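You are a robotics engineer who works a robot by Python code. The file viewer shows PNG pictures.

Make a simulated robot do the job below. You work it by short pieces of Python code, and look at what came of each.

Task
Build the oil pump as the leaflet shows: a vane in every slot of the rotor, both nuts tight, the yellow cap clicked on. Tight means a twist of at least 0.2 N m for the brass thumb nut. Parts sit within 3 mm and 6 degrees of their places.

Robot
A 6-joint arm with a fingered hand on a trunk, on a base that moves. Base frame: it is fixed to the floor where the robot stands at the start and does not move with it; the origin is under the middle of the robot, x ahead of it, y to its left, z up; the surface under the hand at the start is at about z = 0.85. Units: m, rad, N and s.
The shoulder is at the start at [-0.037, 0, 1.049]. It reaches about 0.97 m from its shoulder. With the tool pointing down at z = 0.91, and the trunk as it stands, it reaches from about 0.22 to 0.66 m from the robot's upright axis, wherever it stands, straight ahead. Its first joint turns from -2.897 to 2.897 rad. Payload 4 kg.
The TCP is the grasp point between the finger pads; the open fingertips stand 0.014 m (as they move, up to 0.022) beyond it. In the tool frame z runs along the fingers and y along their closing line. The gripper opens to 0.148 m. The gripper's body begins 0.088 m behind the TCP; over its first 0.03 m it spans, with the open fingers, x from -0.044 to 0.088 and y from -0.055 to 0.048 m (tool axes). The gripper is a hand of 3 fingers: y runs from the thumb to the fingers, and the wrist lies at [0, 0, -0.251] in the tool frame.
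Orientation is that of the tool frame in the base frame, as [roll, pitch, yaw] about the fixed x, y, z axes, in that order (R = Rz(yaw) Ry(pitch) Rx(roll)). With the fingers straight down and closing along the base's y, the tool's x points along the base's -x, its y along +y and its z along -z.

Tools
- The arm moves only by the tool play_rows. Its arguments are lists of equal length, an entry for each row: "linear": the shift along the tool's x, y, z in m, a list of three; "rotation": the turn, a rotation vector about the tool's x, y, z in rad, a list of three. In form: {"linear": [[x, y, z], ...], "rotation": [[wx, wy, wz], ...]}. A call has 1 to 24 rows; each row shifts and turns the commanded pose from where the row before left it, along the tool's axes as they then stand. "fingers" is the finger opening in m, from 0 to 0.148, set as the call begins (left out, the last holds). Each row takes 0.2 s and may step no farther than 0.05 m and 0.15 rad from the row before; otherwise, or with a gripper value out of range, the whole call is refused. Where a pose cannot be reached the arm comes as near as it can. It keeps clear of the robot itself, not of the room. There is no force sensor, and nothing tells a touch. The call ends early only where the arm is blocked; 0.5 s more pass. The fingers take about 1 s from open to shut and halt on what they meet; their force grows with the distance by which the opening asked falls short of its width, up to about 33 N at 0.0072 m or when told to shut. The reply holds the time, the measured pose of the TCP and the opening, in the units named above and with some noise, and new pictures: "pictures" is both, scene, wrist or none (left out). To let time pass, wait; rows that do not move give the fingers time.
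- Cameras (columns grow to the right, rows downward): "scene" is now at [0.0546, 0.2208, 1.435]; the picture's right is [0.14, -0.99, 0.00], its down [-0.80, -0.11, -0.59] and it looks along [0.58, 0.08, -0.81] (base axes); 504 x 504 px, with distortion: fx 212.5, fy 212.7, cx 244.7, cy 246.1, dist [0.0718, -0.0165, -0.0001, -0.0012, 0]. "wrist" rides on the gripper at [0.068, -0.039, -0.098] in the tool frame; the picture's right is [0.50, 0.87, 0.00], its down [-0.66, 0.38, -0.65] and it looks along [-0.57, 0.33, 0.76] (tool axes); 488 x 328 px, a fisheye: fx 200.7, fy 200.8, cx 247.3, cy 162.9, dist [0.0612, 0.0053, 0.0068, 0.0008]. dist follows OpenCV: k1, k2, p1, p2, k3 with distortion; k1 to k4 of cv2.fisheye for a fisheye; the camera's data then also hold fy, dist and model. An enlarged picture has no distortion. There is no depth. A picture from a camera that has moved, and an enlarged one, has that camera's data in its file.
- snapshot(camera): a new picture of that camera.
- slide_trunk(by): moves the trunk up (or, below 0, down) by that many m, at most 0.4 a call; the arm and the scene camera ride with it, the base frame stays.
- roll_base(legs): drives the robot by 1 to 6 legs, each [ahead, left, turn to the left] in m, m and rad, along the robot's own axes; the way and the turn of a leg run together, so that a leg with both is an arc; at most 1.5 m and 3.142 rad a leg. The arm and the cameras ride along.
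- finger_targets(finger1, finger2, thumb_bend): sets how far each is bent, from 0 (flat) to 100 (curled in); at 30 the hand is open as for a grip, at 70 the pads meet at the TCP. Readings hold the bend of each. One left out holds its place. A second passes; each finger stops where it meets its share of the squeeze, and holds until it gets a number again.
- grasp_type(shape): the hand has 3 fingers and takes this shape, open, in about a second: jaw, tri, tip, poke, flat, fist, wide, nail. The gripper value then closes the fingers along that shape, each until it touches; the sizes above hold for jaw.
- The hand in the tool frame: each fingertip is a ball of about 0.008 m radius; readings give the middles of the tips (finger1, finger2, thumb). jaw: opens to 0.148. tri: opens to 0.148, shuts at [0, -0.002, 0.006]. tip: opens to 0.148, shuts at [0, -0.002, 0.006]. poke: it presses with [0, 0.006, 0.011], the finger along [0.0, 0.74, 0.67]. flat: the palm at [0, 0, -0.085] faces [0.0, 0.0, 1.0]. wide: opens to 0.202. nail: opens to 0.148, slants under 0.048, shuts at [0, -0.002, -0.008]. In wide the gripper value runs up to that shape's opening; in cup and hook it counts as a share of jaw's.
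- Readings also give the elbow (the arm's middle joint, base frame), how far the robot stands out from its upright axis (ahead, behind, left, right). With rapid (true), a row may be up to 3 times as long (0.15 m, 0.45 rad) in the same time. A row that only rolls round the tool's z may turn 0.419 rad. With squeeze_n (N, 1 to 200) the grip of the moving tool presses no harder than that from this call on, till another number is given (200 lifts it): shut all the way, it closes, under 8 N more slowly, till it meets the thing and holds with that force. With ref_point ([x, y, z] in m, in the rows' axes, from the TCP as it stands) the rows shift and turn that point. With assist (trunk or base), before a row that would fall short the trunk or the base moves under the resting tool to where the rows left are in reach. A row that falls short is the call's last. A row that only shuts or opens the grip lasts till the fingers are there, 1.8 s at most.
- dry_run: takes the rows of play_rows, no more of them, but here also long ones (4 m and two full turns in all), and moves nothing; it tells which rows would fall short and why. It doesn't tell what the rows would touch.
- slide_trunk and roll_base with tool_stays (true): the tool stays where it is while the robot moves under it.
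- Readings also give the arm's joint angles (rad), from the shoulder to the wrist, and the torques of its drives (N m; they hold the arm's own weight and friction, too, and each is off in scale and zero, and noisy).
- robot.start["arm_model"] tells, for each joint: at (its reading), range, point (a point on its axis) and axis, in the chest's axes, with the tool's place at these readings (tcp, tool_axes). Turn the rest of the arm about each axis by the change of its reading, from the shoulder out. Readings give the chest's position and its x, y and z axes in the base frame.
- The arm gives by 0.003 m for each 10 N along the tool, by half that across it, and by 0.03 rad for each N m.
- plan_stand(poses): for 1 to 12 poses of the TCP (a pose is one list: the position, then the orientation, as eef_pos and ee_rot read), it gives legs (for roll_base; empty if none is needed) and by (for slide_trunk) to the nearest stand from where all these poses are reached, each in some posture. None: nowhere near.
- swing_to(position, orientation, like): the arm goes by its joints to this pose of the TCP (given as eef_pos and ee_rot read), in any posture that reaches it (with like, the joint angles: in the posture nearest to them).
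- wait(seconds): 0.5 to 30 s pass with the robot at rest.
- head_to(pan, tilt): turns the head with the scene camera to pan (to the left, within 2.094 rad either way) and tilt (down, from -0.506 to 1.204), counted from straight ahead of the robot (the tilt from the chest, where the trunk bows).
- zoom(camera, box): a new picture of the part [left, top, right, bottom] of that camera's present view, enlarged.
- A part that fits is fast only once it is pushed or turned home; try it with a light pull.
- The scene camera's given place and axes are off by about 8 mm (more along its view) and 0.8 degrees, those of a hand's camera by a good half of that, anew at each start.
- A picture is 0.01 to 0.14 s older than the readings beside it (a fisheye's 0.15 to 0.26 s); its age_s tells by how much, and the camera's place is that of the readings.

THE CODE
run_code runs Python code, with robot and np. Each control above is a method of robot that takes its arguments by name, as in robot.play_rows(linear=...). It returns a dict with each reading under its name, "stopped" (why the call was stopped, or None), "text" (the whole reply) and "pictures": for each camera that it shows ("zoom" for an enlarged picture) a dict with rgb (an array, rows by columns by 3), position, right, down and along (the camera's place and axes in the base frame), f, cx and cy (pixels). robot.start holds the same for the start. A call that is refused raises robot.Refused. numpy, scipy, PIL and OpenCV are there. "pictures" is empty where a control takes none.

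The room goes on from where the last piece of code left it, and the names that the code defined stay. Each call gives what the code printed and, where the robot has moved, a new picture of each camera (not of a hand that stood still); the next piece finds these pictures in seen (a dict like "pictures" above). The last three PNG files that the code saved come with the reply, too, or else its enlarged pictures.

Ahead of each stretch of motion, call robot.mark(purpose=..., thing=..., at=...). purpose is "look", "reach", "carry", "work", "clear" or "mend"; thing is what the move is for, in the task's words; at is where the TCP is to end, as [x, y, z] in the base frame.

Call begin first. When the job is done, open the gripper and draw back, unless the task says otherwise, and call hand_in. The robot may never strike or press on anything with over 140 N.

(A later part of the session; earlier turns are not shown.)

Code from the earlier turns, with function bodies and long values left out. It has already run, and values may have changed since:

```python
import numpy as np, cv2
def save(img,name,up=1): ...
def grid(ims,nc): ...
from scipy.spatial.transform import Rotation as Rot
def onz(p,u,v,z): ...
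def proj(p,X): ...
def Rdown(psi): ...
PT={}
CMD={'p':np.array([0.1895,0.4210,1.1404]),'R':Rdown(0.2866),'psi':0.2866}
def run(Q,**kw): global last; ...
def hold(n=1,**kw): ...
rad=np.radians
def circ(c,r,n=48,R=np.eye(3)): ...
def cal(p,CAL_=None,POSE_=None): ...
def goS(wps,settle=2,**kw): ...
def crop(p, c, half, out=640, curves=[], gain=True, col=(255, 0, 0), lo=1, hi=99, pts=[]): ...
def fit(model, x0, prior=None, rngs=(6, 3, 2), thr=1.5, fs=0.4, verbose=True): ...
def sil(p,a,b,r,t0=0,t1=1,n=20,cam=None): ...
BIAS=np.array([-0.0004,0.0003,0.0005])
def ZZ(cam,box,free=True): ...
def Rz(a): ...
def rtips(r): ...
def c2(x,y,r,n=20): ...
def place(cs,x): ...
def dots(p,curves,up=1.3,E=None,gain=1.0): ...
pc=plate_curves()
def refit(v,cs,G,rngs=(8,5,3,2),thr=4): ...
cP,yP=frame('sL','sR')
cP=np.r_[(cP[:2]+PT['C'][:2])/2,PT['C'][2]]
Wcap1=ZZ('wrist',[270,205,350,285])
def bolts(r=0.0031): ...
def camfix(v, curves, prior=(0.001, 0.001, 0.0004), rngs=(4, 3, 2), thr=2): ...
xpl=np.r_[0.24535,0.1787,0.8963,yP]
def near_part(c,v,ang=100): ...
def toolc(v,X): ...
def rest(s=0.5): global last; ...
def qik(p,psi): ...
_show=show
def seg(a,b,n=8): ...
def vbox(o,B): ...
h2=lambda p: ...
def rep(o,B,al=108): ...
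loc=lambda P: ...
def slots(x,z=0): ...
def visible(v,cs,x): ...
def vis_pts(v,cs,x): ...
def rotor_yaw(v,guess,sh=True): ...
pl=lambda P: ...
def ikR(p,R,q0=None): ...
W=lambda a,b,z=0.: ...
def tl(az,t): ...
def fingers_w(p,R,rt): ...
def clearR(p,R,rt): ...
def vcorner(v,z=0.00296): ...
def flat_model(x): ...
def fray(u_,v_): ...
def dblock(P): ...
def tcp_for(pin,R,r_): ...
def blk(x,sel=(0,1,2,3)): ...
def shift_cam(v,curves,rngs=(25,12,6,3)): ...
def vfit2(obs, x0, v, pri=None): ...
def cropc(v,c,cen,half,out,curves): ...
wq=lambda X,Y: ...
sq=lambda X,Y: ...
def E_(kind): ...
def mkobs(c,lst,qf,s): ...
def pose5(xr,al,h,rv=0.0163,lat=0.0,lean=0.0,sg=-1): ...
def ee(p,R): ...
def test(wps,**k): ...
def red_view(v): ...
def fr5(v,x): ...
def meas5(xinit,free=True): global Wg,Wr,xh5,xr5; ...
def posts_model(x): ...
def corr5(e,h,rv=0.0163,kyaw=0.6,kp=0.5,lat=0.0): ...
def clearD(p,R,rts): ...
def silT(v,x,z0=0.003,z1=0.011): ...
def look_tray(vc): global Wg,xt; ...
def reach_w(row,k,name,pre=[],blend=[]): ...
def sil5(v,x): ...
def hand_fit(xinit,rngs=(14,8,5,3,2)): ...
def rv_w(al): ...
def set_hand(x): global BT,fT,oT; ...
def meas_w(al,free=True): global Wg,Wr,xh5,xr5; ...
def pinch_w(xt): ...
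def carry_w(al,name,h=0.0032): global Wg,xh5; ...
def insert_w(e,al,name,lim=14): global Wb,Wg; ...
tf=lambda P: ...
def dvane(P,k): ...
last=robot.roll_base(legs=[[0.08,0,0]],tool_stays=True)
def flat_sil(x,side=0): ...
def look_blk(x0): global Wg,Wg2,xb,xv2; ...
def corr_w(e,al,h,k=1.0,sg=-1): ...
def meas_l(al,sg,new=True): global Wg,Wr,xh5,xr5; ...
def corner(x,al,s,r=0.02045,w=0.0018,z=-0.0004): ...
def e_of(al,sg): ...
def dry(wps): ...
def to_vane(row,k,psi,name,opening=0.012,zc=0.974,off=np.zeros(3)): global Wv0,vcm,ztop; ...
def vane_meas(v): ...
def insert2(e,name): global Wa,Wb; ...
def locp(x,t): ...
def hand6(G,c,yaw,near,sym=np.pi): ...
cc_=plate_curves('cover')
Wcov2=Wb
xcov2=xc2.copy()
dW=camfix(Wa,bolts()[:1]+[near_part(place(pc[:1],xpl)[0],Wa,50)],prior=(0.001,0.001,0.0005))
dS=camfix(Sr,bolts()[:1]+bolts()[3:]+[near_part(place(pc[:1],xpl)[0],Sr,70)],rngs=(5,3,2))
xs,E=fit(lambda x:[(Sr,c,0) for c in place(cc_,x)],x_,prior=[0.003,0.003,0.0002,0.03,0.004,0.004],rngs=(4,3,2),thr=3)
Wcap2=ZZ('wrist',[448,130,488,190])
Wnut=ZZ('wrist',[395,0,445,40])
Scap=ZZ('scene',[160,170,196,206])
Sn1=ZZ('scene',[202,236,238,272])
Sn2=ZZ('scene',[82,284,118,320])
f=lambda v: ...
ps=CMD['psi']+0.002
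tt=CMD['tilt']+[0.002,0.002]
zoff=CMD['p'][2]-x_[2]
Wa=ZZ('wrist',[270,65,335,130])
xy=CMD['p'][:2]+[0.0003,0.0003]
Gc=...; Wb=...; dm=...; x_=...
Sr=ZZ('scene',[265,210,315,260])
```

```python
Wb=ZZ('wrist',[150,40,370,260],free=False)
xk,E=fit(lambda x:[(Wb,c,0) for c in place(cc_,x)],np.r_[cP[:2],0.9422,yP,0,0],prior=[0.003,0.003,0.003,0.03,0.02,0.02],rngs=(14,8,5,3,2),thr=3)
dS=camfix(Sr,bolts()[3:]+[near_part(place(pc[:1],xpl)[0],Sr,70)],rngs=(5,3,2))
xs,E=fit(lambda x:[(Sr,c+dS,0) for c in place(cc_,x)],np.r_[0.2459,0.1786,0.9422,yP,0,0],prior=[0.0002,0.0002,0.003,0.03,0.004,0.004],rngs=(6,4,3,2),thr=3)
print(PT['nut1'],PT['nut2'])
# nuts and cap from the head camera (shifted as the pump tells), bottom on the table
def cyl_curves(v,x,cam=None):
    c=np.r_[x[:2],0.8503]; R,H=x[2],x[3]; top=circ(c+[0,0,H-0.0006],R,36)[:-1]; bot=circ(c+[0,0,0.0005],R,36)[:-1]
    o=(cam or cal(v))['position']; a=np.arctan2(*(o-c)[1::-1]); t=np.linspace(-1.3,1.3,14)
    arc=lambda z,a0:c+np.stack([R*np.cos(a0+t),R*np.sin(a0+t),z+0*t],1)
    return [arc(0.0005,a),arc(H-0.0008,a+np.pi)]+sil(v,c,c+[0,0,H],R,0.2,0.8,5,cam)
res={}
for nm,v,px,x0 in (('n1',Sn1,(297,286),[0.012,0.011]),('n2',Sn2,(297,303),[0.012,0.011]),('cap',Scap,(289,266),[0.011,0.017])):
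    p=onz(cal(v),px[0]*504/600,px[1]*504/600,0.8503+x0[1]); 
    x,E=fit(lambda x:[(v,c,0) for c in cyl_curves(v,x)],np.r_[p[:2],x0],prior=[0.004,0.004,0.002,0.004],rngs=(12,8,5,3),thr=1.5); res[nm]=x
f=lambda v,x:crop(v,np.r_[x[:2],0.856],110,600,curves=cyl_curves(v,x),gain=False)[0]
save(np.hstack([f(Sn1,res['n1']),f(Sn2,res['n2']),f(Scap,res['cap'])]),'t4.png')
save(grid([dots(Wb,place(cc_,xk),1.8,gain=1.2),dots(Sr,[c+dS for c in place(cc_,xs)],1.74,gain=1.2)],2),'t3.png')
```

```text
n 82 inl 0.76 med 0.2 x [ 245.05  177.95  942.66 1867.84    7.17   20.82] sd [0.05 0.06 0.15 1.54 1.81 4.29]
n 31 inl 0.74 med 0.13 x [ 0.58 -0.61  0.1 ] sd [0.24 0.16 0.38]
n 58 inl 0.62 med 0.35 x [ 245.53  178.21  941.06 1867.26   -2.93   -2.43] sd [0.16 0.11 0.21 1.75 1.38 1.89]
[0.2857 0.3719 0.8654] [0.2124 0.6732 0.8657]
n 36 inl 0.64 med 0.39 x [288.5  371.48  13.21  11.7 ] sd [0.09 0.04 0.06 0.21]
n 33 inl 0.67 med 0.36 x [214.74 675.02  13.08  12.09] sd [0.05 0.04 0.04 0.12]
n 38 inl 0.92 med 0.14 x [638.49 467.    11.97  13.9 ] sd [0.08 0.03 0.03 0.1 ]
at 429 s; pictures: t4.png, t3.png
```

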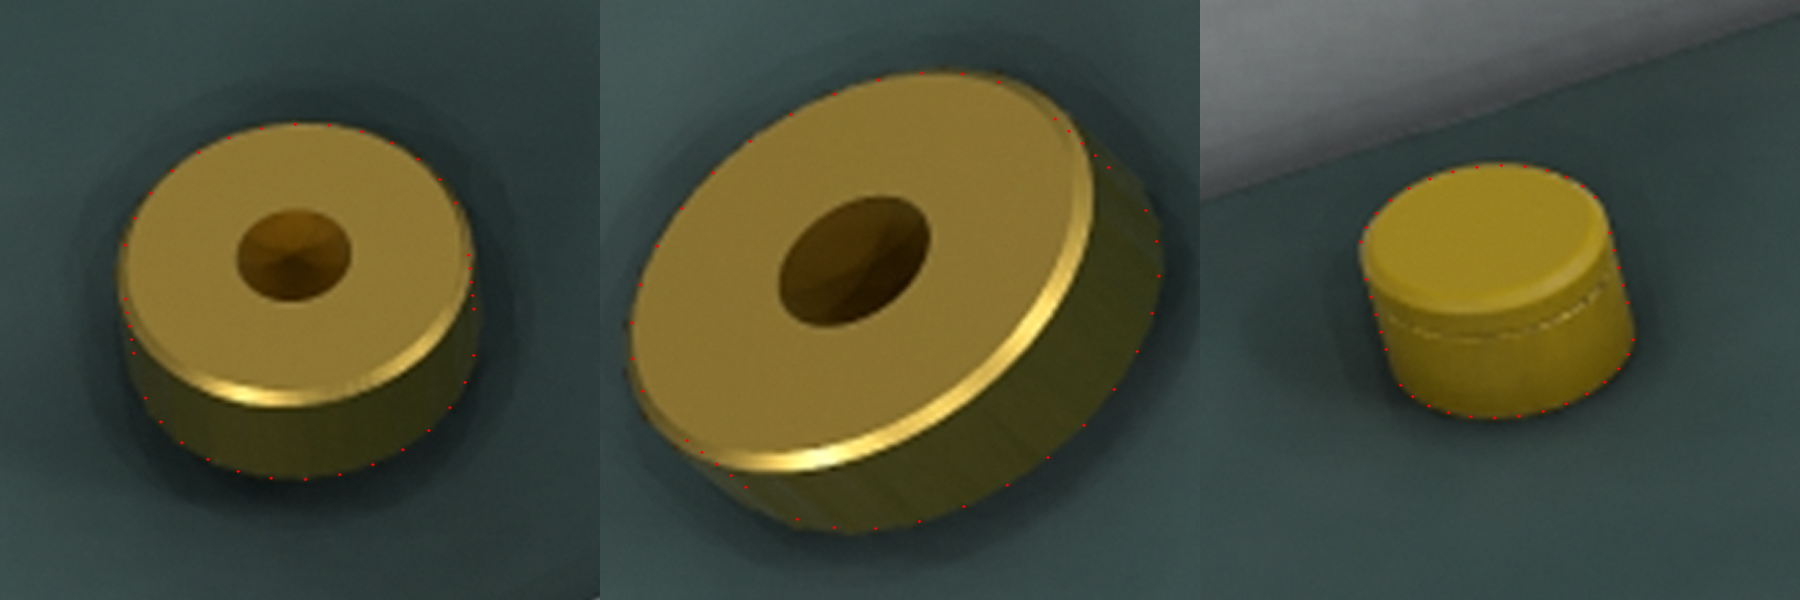

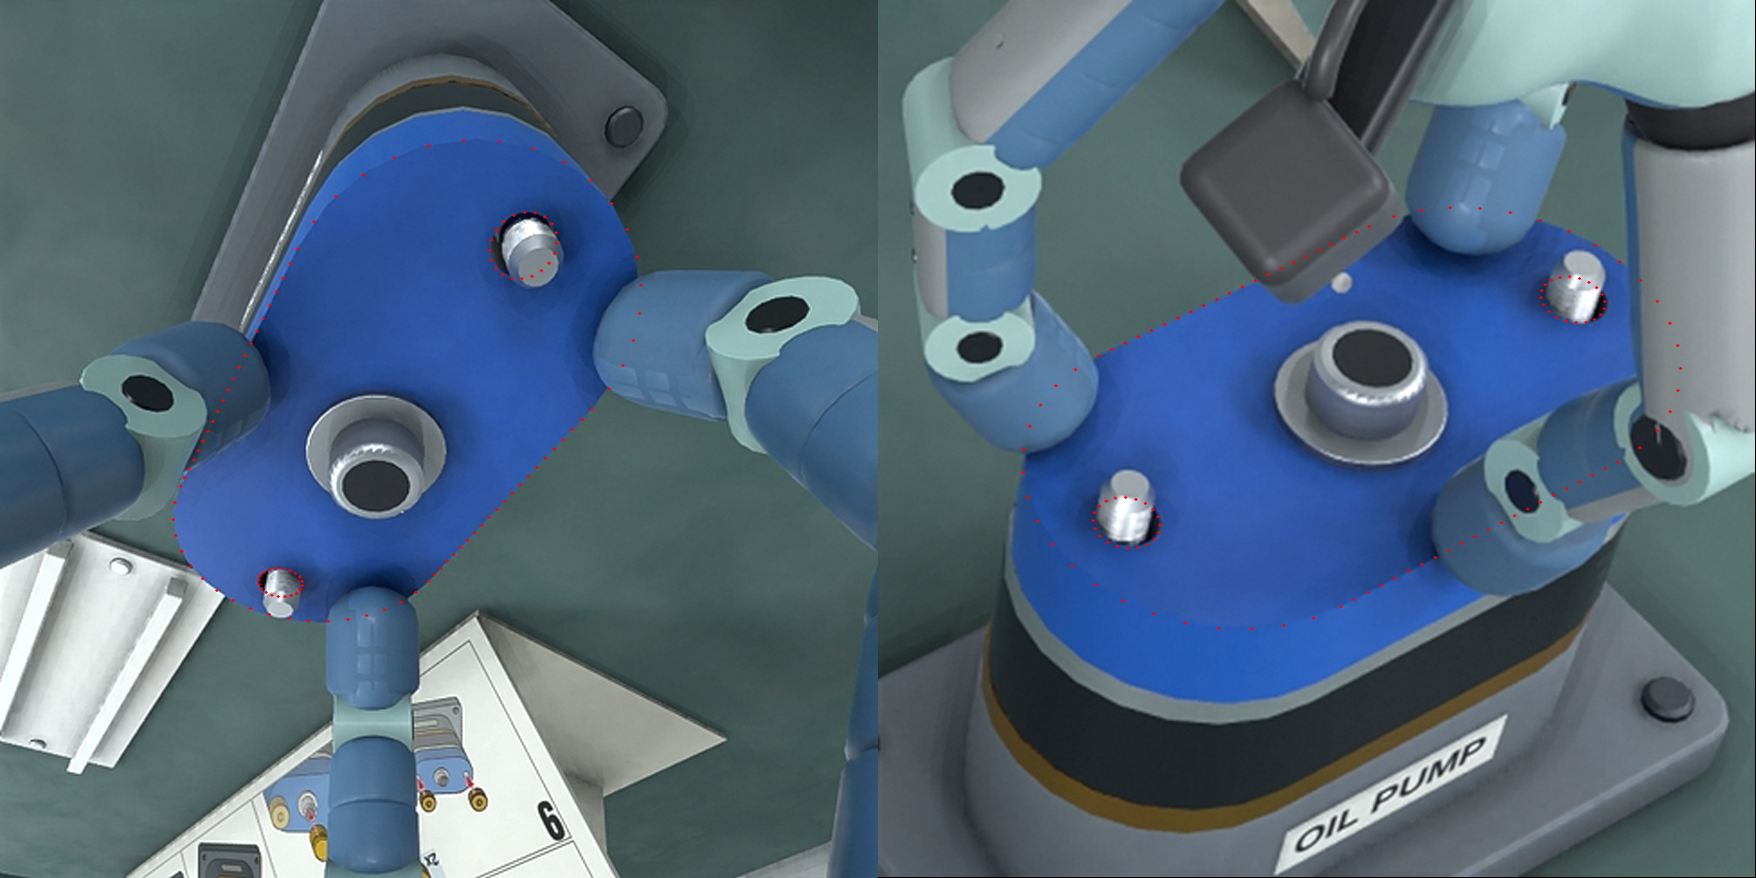

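```python
print({k:(PT[k]*1e3).round(1) for k in PT if k[0]=='k'})
n1=np.r_[res['n1'][:2]-[0.001,-0.0003],0.8623]; psN=rad(-13); p0=CMD['p'].copy()
robot.mark(purpose='clear',thing='blue cover',at=[p0[0],p0[1],0.978])
goS([(np.r_[p0[:2],0.975],CMD['psi'],CMD['tilt'])],settle=0,vstart=0.008,vend=0.02,v=0.03)
gp=n1-BIAS
robot.mark(purpose='reach',thing='first brass thumb nut',at=[gp[0],gp[1],0.8655])
r=goS([(np.r_[p0[:2],0.992],CMD['psi']),(np.r_[gp[:2],0.975],psN),(np.r_[gp[:2],0.885],psN)],blend=[0.02,0.06],vstart=0.018,settle=0,fingers=0.040,squeeze_n=33); rest(0.6); _show(last); print(rtips(last))
Wn=ZZ('wrist',[195,70,295,170]); Sr=ZZ('scene',[265,210,315,260])
def nut_curves(R=0.0122,rh=0.0042): return [c2(0,0,R,40),c2(0,0,rh,20)]
xn,E=fit(lambda x:[(Wn,c,0) for c in place(nut_curves(x[3],x[4]),np.r_[x[:3],0])],np.r_[n1,0.0122,0.0042],prior=[0.004,0.004,0.0005,0.001,0.001],rngs=(30,20,10,6,3),thr=3)
save(grid([dots(Wn,place(nut_curves(xn[3],xn[4]),np.r_[xn[:3],0]),1.8,gain=1.2),dots(Sr,[],1.74,gain=1.2)],2),'t3.png')
```

```text
{'kFL': array([220.5, 401.1, 888.2]), 'kFR': array([237.8, 343.5, 888.2]), 'kNL': array([124.9, 372.3, 888.2]), 'kNR': array([142.2, 314.7, 888.2])}
t 433.0 pos [289.1 370.2 883.3] err [ 1.2 -1.3 -1.7] rerr [-5.2  2.2 -0.7] psi -13.0 open 0.0392 bend [59.0, 59.0, 59.0] q [-0.063, 0.11, 0.0, 1.913, -0.023, 0.916, -0.981] tau [0.09, -13.63, -0.3, -6.47, 0.09, 0.08, 0.02] 
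([28.5, 27.4, 28.1], [0.0059, 0.0067, 0.0059])
n 51 inl 0.57 med 0.41 x [286.32 372.95 862.34  13.77   4.28] sd [0.3  0.1  0.5  0.06 0.05]
at 433 s; pictures: scene, wrist, t3.png
```

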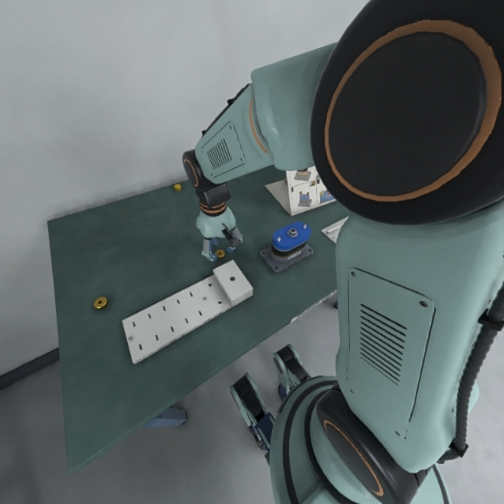

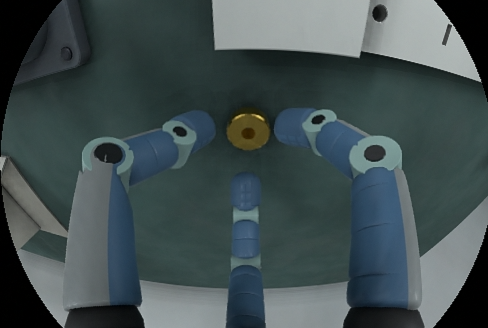

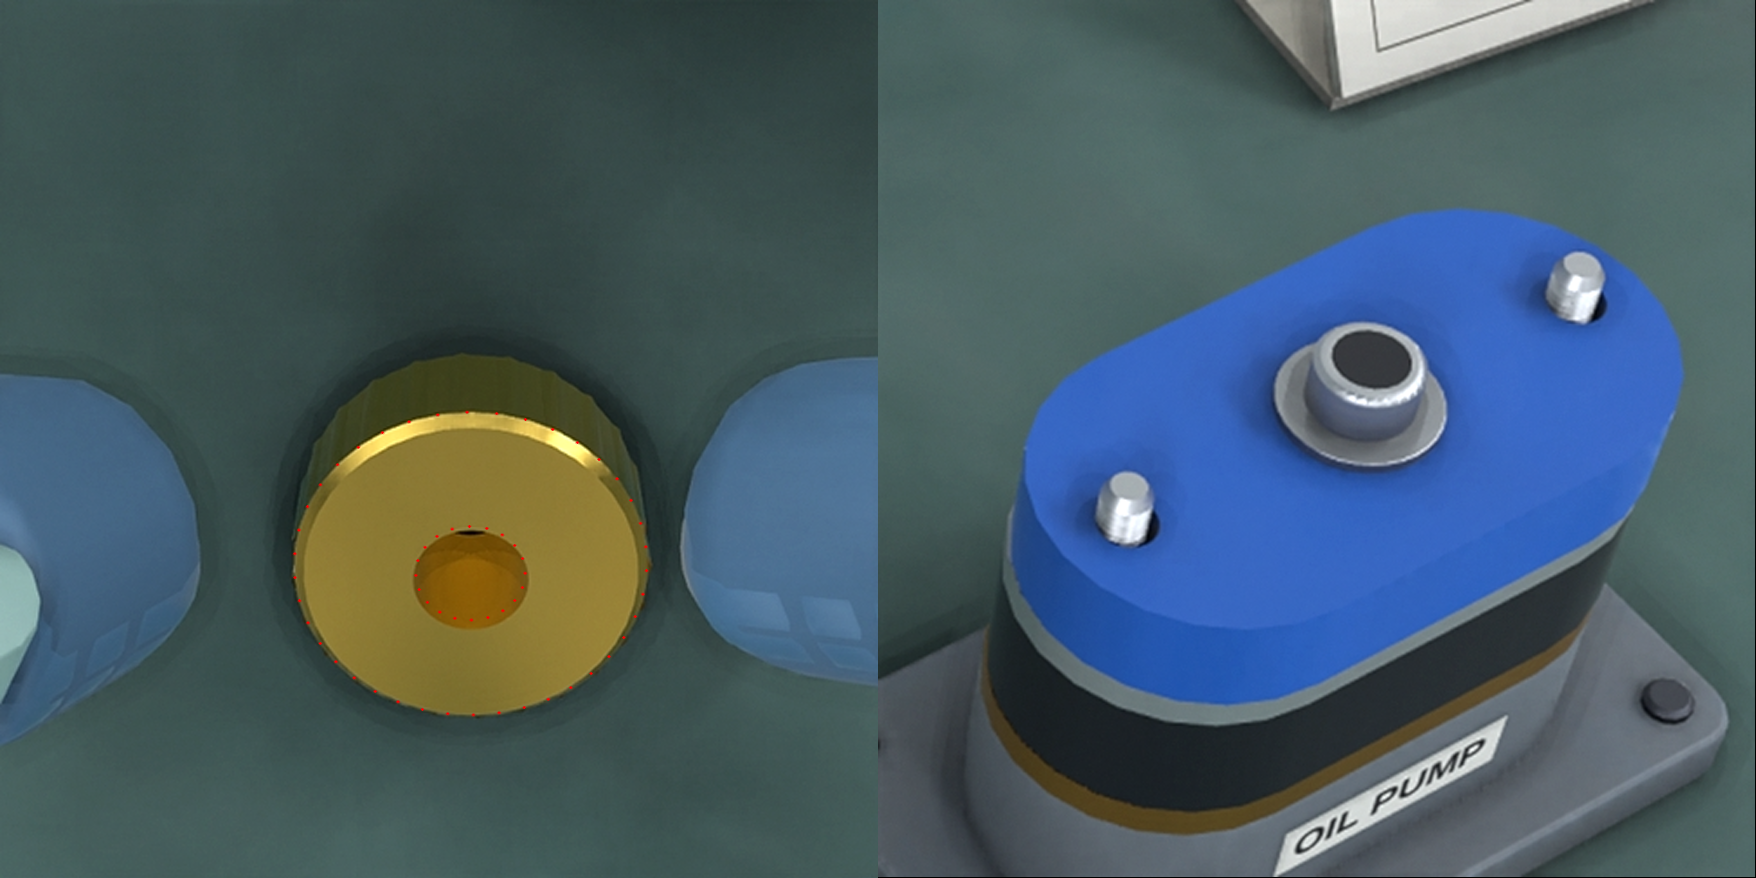

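```python
def arc_(v,c,R,z,near=True,span=1.3,n=16):
    o=cal(v)['position']; a=np.arctan2(*(o-c)[1::-1])+(0 if near else np.pi); t=np.linspace(-span,span,n)
    return c+np.stack([R*np.cos(a+t),R*np.sin(a+t),z+0*t],1)
def nut_m(v,c,R=0.0132,H=0.012,rh=0.0042,ch=0.001,bot=True):
    cs=[circ(c,rh,20)[:-1],arc_(v,c,R-ch,0,True,1.5),arc_(v,c,R,-ch,True,1.0)]
    if bot: cs.append(arc_(v,c,R,-H+0.0003,True,0.9))
    return cs
def m_(x): return nut_m(Wn,np.r_[x[:2],0.8503+x[2]],x[3],x[2],x[4],x[5])
xn,E=fit(lambda x:[(Wn,c,0) for c in m_(x)],np.r_[xn[:2]+[0.0005,0],0.0125,0.0135,0.0042,0.001],prior=[0.004,0.004,0.003,0.001,0.001,0.0005],rngs=(6,4,3,2),thr=1.0)
print(toolc(Wn,np.r_[xn[:2],0.8503+xn[2]]),(Wn['tp']-CMD['p'])*1e3)
save(crop(Wn,np.r_[xn[:2],0.860],140,1000,curves=m_(xn))[0],'t3.png')
```

```text
n 68 inl 0.96 med 0.09 x [287.55 373.35  10.98  14.08   4.58   0.84] sd [0.04 0.02 0.05 0.02 0.01 0.02]
[ 0.2728  2.793  22.4264] [ 0.7504 -0.627  -1.2803]
at 433 s; pictures: t3.png
```

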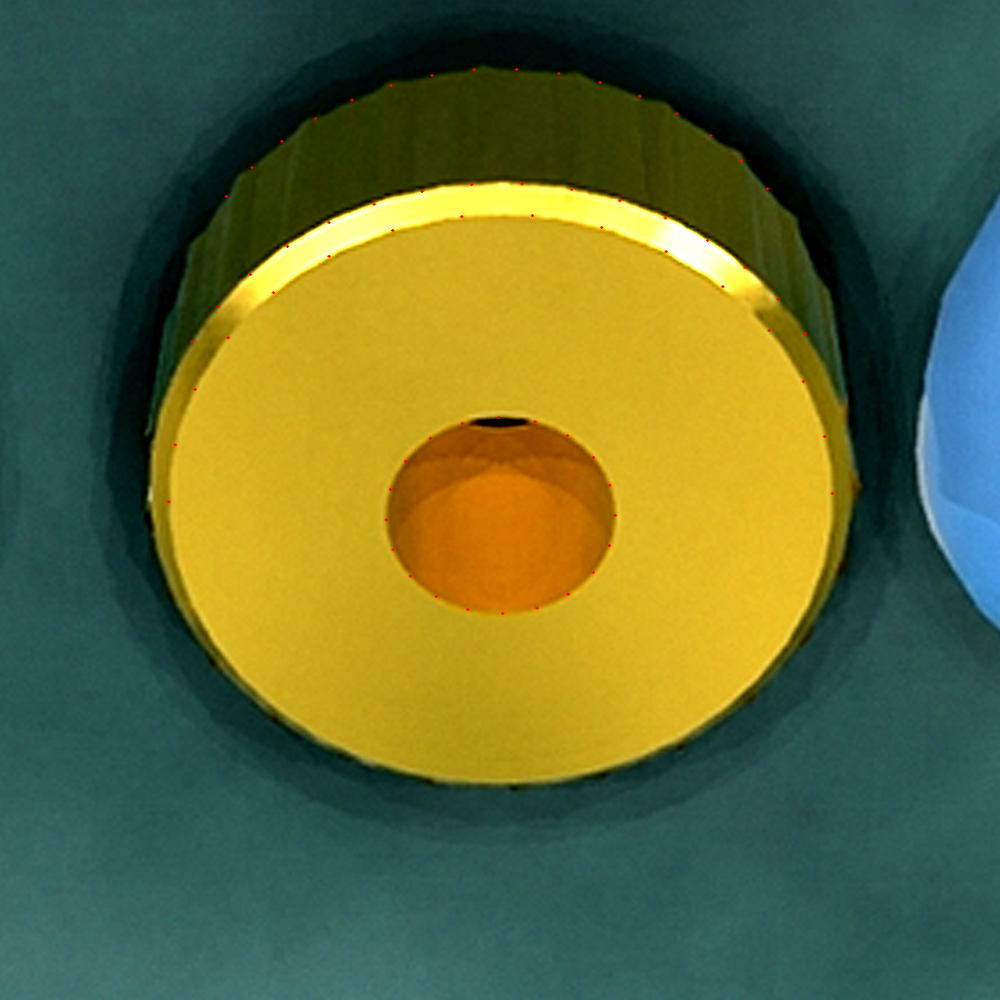

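```python
Sn1b=ZZ('scene',[202,236,238,272])
def top_m(v,x): 
    c=x[:3]; return [circ(c,x[3]*0.3253,20)[:-1],arc_(v,c,x[3]*0.9403,0,True,1.3),arc_(v,c,x[3],-0.00082,True,1.0),arc_(v,c,x[3]*0.985,-0.0005,False,1.0)]
for v,nm in ((Sn1,'Sn1'),(Sn1b,'Sn1b'),(Wnut,'Wnut'),(Wn,'Wn')):
  for z in (0.862,0.866):
    x0=onz(cal(v),*proj(cal(v),np.r_[xn[:2],0.8613] if nm in('Wn',) else np.r_[res['n1'][:2],0.862] if nm[0]=='S' else onz(cal(v),254*488/600,427*488/600,0.862))[0],z)
    x,E=fit(lambda x:[(v,c,0) for c in top_m(v,np.r_[x[:2],z,x[2]])],np.r_[x0[:2],0.0134],prior=[0.004,0.004,0.002],rngs=(8,5,3,2),thr=1.5,verbose=False); print(nm,z,(x*1e3).round(2))
save(np.hstack([crop(v,np.r_[res['n1'][:2],0.858],h,640)[0] for v,h in ((Sn1,100),(Sn1b,100),(Wnut,110))]),'t3.png')
```

```text
Sn1 0.862 [288.25 371.56  13.5 ]
Sn1 0.866 [285.25 371.83  13.39]
Sn1b 0.862 [288.3  371.52  13.49]
Sn1b 0.866 [285.3  371.78  13.38]
Wnut 0.862 [287.09 375.45  13.73]
Wnut 0.866 [285.15 372.45  13.46]
Wn 0.862 [287.04 373.18  13.92]
Wn 0.866 [284.65 372.42  13.42]
at 433 s; pictures: t3.png
```

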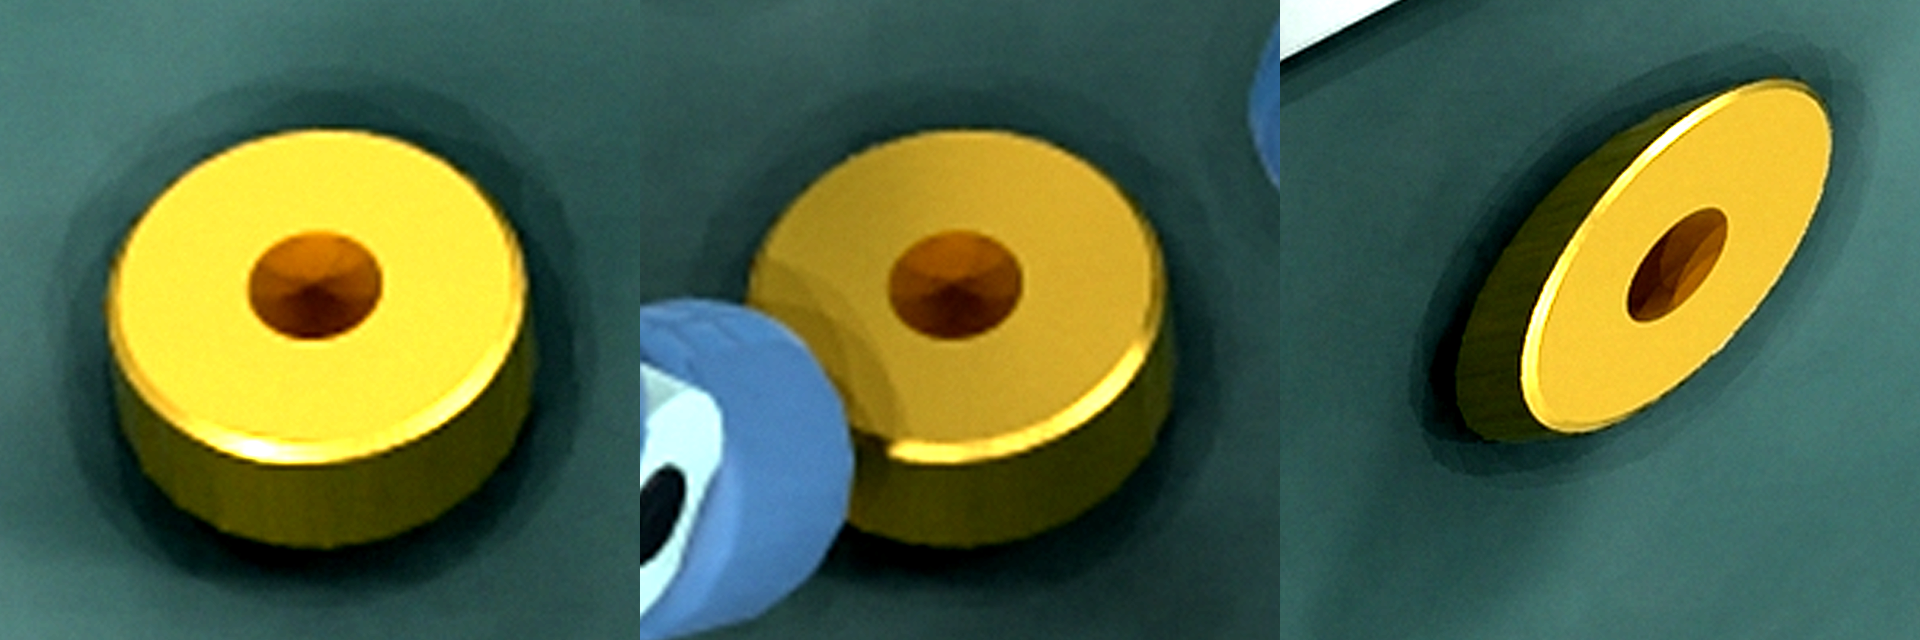

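```python
RN=0.01342; HN=0.0157
def nut_fit(v,x0,rngs=(20,12,6,3,2),pz=0.003):
    x,E=fit(lambda x:[(v,c,0) for c in top_m(v,np.r_[x,RN])[:3]],x0,prior=[0.003,0.003,pz],rngs=rngs,thr=1.5); return x
xn=nut_fit(Wn,np.r_[0.28465,0.37242,0.866],(4,3,2)); b_=Wn['tp']-CMD['p']
gp=xn-b_+[0,0,0.0008]
r=goS([(np.r_[gp[:2],0.878],psN),(gp,psN)],v=0.006,vstart=0.004,vend=0.003,settle=0,blend=0.003); _show(r)
r=hold(2,fingers=0.019,squeeze_n=25); rest(0.5); _show(last); print(rtips(last))
Wn=ZZ('wrist',[200,90,290,180]); xn2=nut_fit(Wn,xn); print(toolc(Wn,xn2))
save(crop(Wn,(244,244),244,900,curves=top_m(Wn,np.r_[xn2,RN]))[0],'t3.png')
```

```text
n 52 inl 1.0 med 0.09 x [284.43 372.36 866.47] sd [0.07 0.02 0.13]
t 434.1 pos [285.1 372.  867. ] err [ 1.4 -1.  -1.6] rerr [-4.8  4.2 -0.7] psi -13.0 open 0.0392 bend [59.0, 59.0, 59.0] q [-0.068, 0.124, 0.0, 1.944, -0.026, 0.869, -0.972] tau [0.34, -13.36, -0.32, -6.0, 0.1, -0.01, -0.02] 
t 436.1 pos [285.1 371.9 867. ] err [ 1.4 -1.1 -1.6] rerr [-5.2  2.2 -0.7] psi -13.0 open 0.025 bend [65.0, 65.0, 64.0] q [-0.068, 0.124, 0.0, 1.944, -0.026, 0.869, -0.972] tau [-0.06, -13.71, -0.28, -6.33, 0.08, 0.05, 0.01] 
([18.9, 19.0, 18.7], [0.0041, 0.0047, 0.0055])
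n 40 inl 0.6 med 0.51 x [285.95 373.58 866.4 ] sd [0.13 0.04 0.19]
[-1.6178  0.5765  1.5412]
at 436 s; pictures: scene, wrist, t3.png
```

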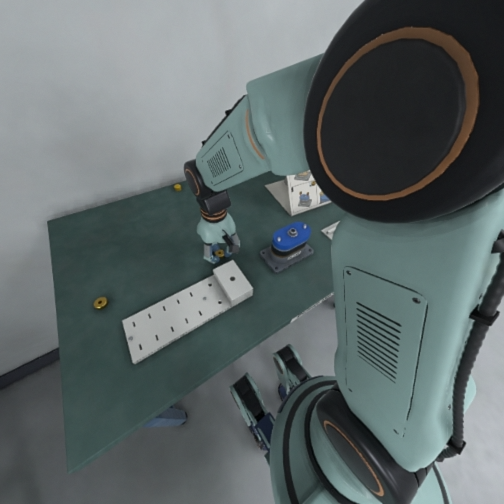

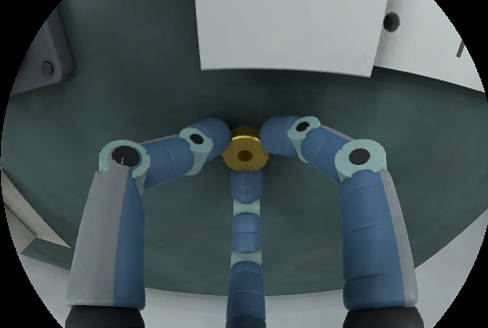

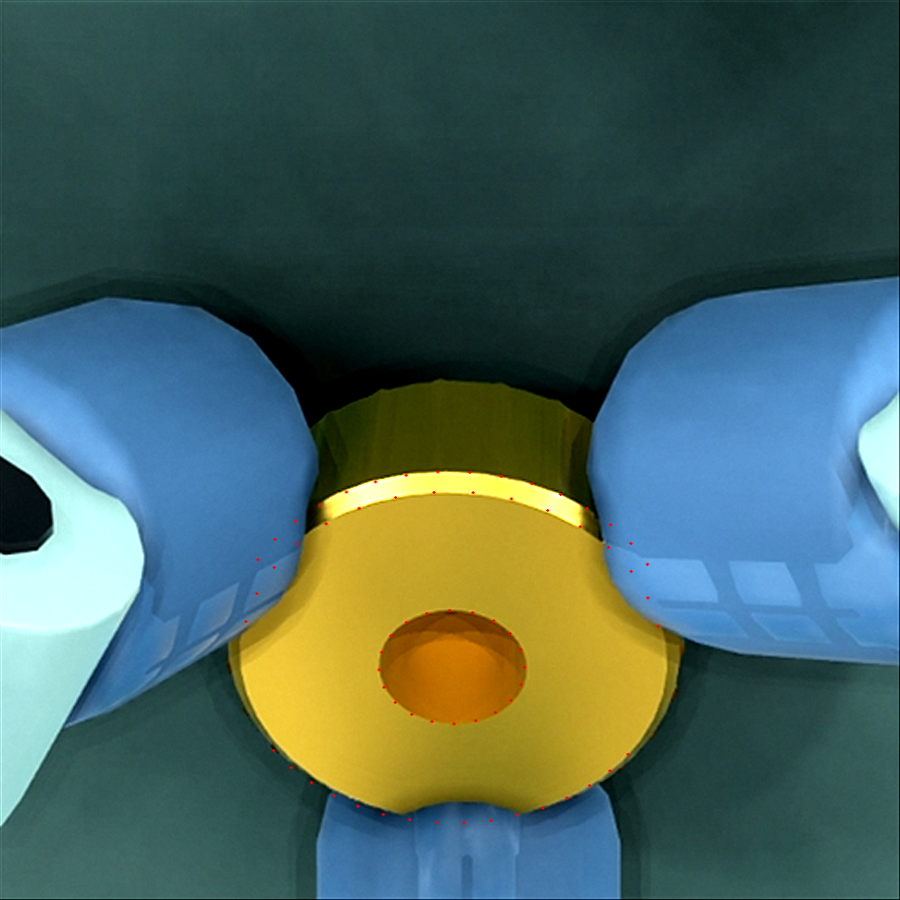

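```python
def nut_h(v,x,hh=0.01045):
    # x: top centre in world, tilt x,y
    c=x[:3]; Rm=Rot.from_rotvec([x[3],x[4],0]).as_matrix(); o=cal(v)['position']; a=np.arctan2(*(o-c)[1::-1])
    A=lambda R,z,t0,t1,n:c+np.stack([R*np.cos(a+np.linspace(rad(t0),rad(t1),n)),R*np.sin(a+np.linspace(rad(t0),rad(t1),n)),z+np.zeros(n)],1)@Rm.T
    return [A(RN*0.3253,0,0,342,20),A(RN*0.9403,0,-32,32,10),A(RN,-0.00082,-32,32,10),A(RN*0.9403,0,88,120,6),A(RN*0.9403,0,-120,-88,6),A(RN,-hh,-30,30,8)]
def nut_fit5(v,x0,rngs=(14,8,4,3,2),pr=(0.003,0.003,0.003,0.05,0.05)):
    x,E=fit(lambda x:[(v,c,0) for c in nut_h(v,x)],x0,prior=pr,rngs=rngs,thr=1.0); return x
xn5=nut_fit5(Wn,np.r_[xn2,0,0]); print(toolc(Wn,xn5[:3]), Wn['tR'][:,2])
save(crop(Wn,(244,320),170,1000,curves=nut_h(Wn,xn5))[0],'t3.png')
```

```text
n 60 inl 0.93 med 0.14 x [285.12 373.42 867.47  25.95  26.75] sd [0.07 0.02 0.09 2.76 2.52]
[-0.7817  0.6551  0.4663] [-0.002  -0.0037 -1.    ]
at 436 s; pictures: t3.png
```

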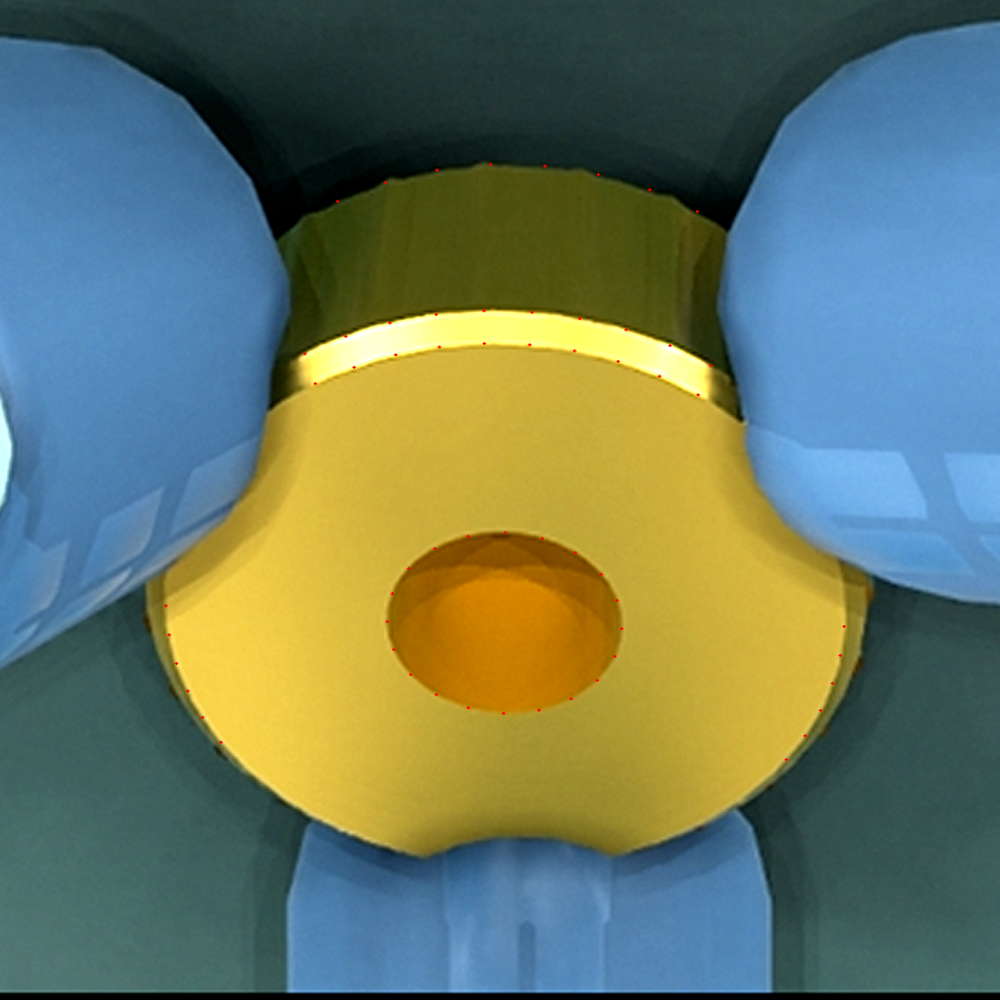

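```python
sL=PT['sL'].copy(); sR=PT['sR'].copy()
def psi_j7(p,j7):
    q=qik(p,CMD['psi']); return CMD['psi']-(j7-q[6])
psA=psi_j7(np.r_[sL[:2],0.965],-2.80); print(np.degrees(psA))
def in_hand(v,x): return v['tR'].T@(x[:3]-v['tp']), v['tR'].T@(Rot.from_rotvec([x[3],x[4],0]).as_matrix()[:,2])
def guess(v,nh,na):
    z=v['tR']@na; return np.r_[v['tp']+v['tR']@nh,-z[1],z[0]]
nh,na=in_hand(Wn,xn5); p0=CMD['p'].copy()
tp_=np.r_[sL[:2],0.9493+0.004+0.016]-Rdown(psA)@nh-BIAS
r=dry([(np.r_[p0[:2],0.99],psN),(np.r_[tp_[:2],0.99],psA),(tp_,psA)])
robot.mark(purpose='carry',thing='first brass thumb nut',at=(tp_-[0,0,0.006]).tolist())
r=goS([(p0+[0,0,0.014],psN),(np.r_[p0[:2],0.995],psN),(np.r_[tp_[:2],0.995],psA),(tp_,psA)],blend=[0.001,0.06,0.02],vstart=0.004,vend=0.004,acc=0.012,settle=0); rest(0.6); _show(last); print(rtips(last))
Wn=ZZ('wrist',[200,90,290,180]); xn5=nut_fit5(Wn,guess(Wn,nh,na)); nh,na=in_hand(Wn,xn5); print(toolc(Wn,xn5[:3]))
Wa=ZZ('wrist',[150,20,350,220]); Sr=ZZ('scene',[258,205,308,255])
xk=np.r_[0.2455,0.1782,0.9420,yP+0.002,0,0]
save(grid([dots(Wa,place(cc_,xk)+nut_h(Wn,xn5),1.8,gain=1.2),dots(Sr,place(cc_,xk)+nut_h(Sr,xn5),1.74,gain=1.2)],2),'t3.png')
```

```text
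65.45099373484159
every row is in reach
fingertips at the last pose, as now bent (base frame): [[0.22, 0.208, 0.966], [0.233, 0.237, 0.964], [0.251, 0.211, 0.965]]
t 440.3 pos [234.3 218.4 969.4] err [ 0.  -1.1  0.1] rerr [-5.6 -2.5 -4.7] psi 65.5 open 0.0248 bend [65.0, 65.0, 64.0] q [0.34, -0.183, 0.0, 2.035, 0.07, 1.091, -2.789] tau [0.55, -8.93, -0.22, -7.2, 0.07, 0.0, 0.02] 
([17.2, 19.0, 18.7], [0.0043, 0.0047, 0.0055])
n 59 inl 0.88 med 0.14 x [234.08 219.37 969.03 -21.88  32.03] sd [0.01 0.07 0.09 2.67 2.89]
[-0.8849  0.5049  0.2637]
at 440 s; pictures: scene, wrist, t3.png
```

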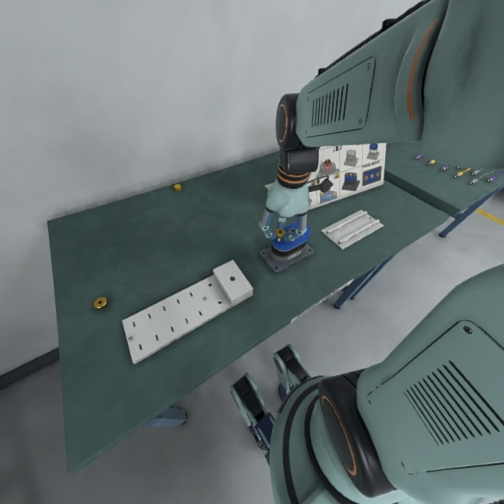

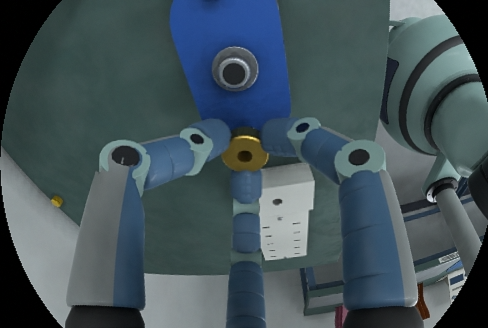

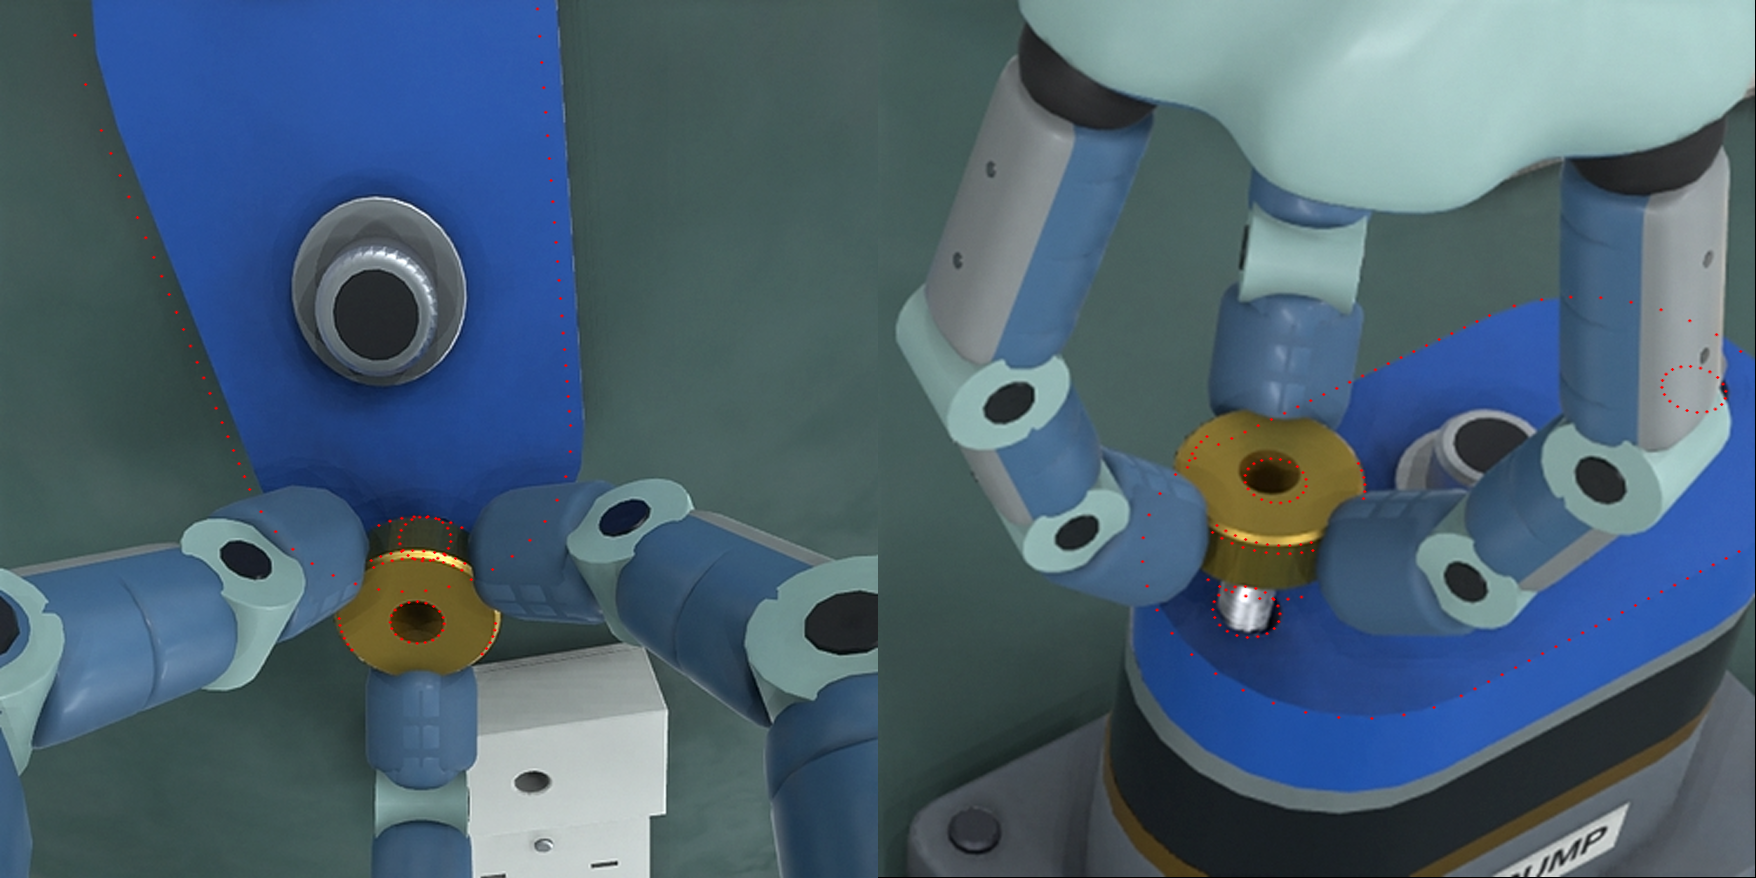

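```python
def spout_c(v,x,g):
    c=x[:3]; Rm=Rot.from_rotvec([x[4],x[5],0]).as_matrix()
    return [circ(c+Rm[:,2]*g[1],g[0],24,Rm)[:-1],circ(c+Rm[:,2]*g[3],g[2],24,Rm)[:-1]]
g,E=fit(lambda g:[(Wcov2,c,0) for c in spout_c(Wcov2,xcov2,g)],np.array([0.006,0.0106,0.013,0.001]),prior=[0.002,0.002,0.002,0.001],rngs=(8,5,3,2),thr=3); gS=g
Wa=ZZ('wrist',[160,0,320,160])
out=np.array([c for c in cc_[0] if c[0]<0.030]); L_=out[out[:,1]>0.028]; R_=out[out[:,1]<-0.028]
def cov_m(v,x): return place([L_,R_],x)+spout_c(v,x,gS)
xw,E=fit(lambda x:[(Wa,c,0) for c in cov_m(Wa,x)],xk,prior=[0.004,0.004,0.002,0.03,0.005,0.005],rngs=(20,14,8,4,3,2),thr=3)
st_w=xw[:3]+Rz(xw[3]-xk[3])@(sL-xk[:3])
ax=Wn['tR']@na; bot=xn5[:3]-ax*0.016
print('wrist: nut bottom - stud top',(bot-st_w)*1e3)
dS=camfix(Sr,place([cc_[0][(cc_[0][:,1]>0.028)&(cc_[0][:,0]<0.03)]],xk)+[near_part(place(pc[:1],xpl)[0],Sr,70),near_part(place(cc_[:1],np.r_[xk[:2],0.924,xk[3:]])[0],Sr,70)],rngs=(5,3,2))
zt=xn5[2]-xw[2]+0.942
xs,E=fit(lambda x:[(Sr,c+dS,0) for c in nut_h(Sr,np.r_[x,xn5[3:]])],np.r_[xn5[:2],zt],prior=[0.003,0.003,0.0003],rngs=(8,5,3,2),thr=2)
print('scene: nut bottom - stud top',(xs-ax*0.016-sL)*1e3)
save(grid([dots(Wa,cov_m(Wa,xw),1.8,gain=1.2),dots(Sr,[c+dS for c in nut_h(Sr,np.r_[xs,xn5[3:]])+sil(Sr,sL-[0,0,0.007],sL,0.004,n=6)],1.74,gain=1.2)],2),'t3.png')
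```

```text
n 45 inl 0.89 med 0.21 x [ 5.95 11.07 13.1   1.78] sd [0.04 0.05 0.04 0.07]
n 93 inl 0.88 med 0.12 x [ 243.23  177.82  942.4  1863.94    1.24    3.29] sd [0.01 0.03 0.06 1.01 2.27 1.59]
wrist: nut bottom - stud top [ 2.5472 -1.1714  3.3453]
n 57 inl 0.68 med 0.29 x [ 0.14 -0.74  0.07] sd [0.24 0.15 0.36]
n 51 inl 0.88 med 0.23 x [235.96 220.26 968.66] sd [0.23 0.14 0.29]
scene: nut bottom - stud top [ 2.297  -0.6161  3.367 ]
at 440 s; pictures: t3.png
```

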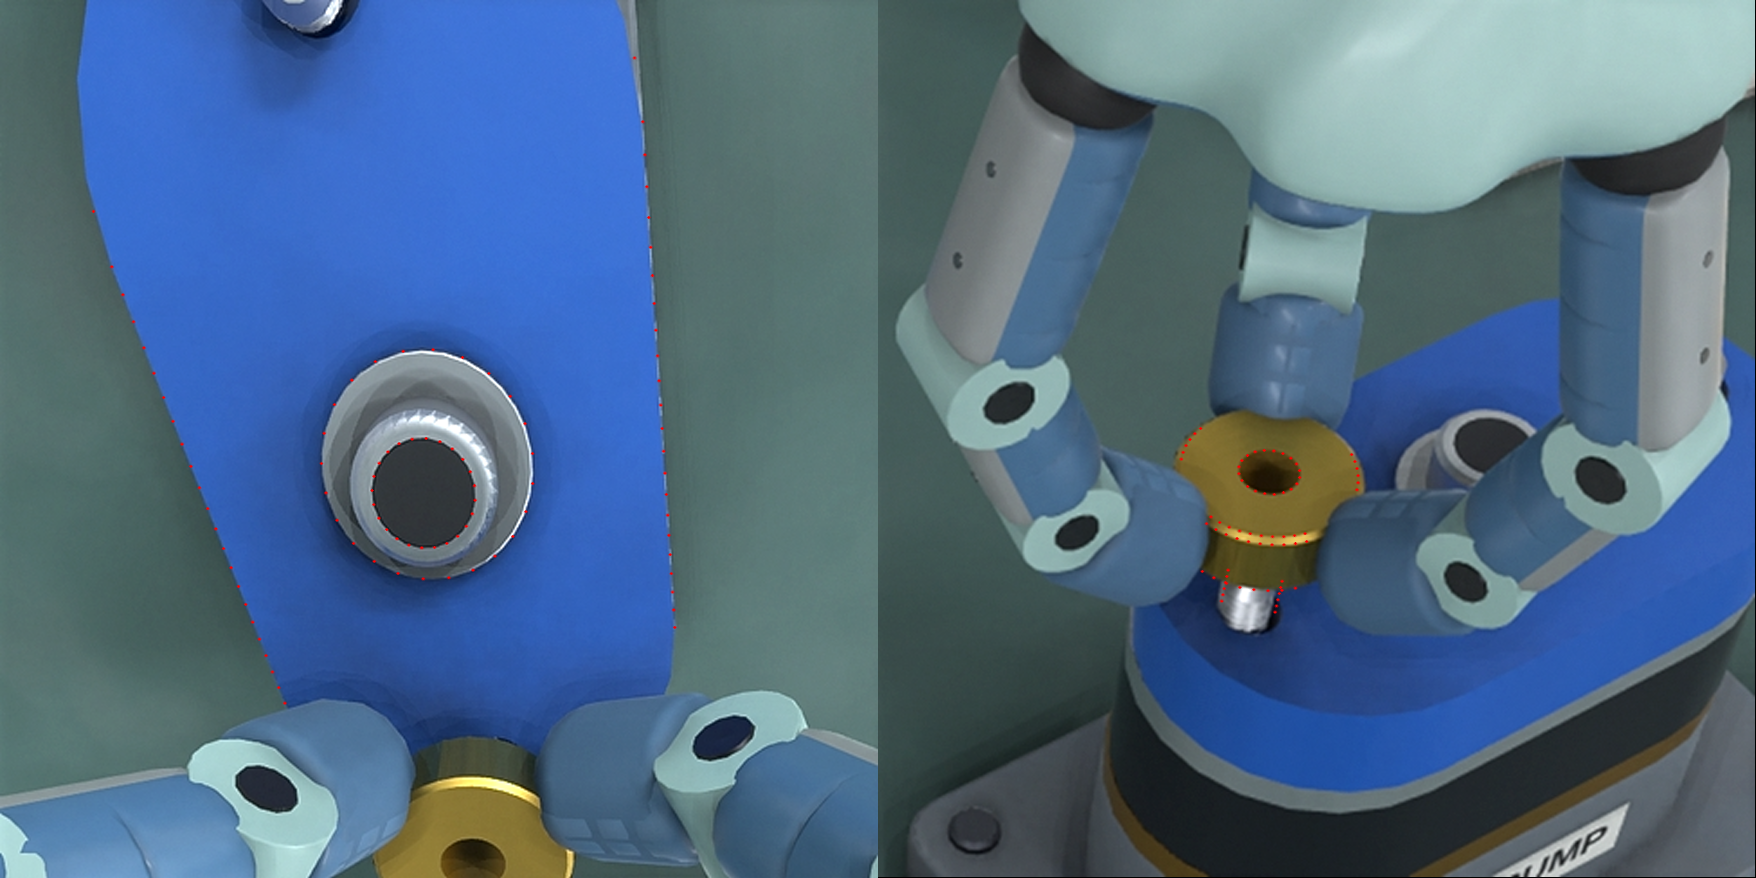

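```python
def nut_off(stud,box=[160,0,320,160],show=True,zb=[258,205,308,255]):
    global Wn,Wa,Sr,xn5,nh,na,xw
    Wn=ZZ('wrist',[200,90,290,180]); xn5=nut_fit5(Wn,guess(Wn,nh,na)); nh,na=in_hand(Wn,xn5); print('in hand',toolc(Wn,xn5[:3]).round(2),'tilt',(xn5[3:]*1e3).round())
    Wa=ZZ('wrist',box); Sr=ZZ('scene',zb)
    xw,E=fit(lambda x:[(Wa,c,0) for c in cov_m(Wa,x)],xw,prior=[0.004,0.004,0.002,0.03,0.005,0.005],rngs=(16,8,4,3,2),thr=3)
    st_w=xw[:3]+Rz(xw[3]-xk[3])@(stud-xk[:3]); ax=Wn['tR']@na; d=xn5[:3]-ax*0.016-st_w; print('nut bottom - stud top',(d*1e3).round(2))
    if show: save(grid([dots(Wa,cov_m(Wa,xw)+nut_h(Wn,xn5),1.8,gain=1.2),dots(Sr,[],1.74,gain=1.2)],2),'t3.png')
    return d
p=CMD['p']+[-0.0022,0.001,-0.0018]
run(np.array([np.r_[CMD['p']+(p-CMD['p'])*t,psA,0,0] for t in (0.6,1)])); rest(0.6); _show(last)
d=nut_off(sL)
```

```text
t 441.5 pos [234.6 220.  967.5] err [ 2.5 -0.5  0. ] rerr [-6.  -3.4 -2.7] psi 65.5 open 0.0247 bend [66.0, 65.0, 64.0] q [0.335, -0.185, 0.0, 2.044, 0.068, 1.084, -2.786] tau [0.65, -8.62, -0.23, -7.32, 0.09, 0.01, 0.02] 
n 59 inl 0.92 med 0.13 x [233.34 221.51 967.42 -13.05  29.01] sd [0.01 0.07 0.09 2.36 3.01]
in hand [-0.9   0.34  0.45] tilt [-13.  29.]
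n 93 inl 0.82 med 0.18 x [ 243.9   178.14  943.6  1864.85   -1.91   11.88] sd [0.02 0.03 0.06 0.97 2.4  1.76]
nut bottom - stud top [1.23 0.8  0.53]
at 442 s; pictures: scene, wrist, t3.png
```

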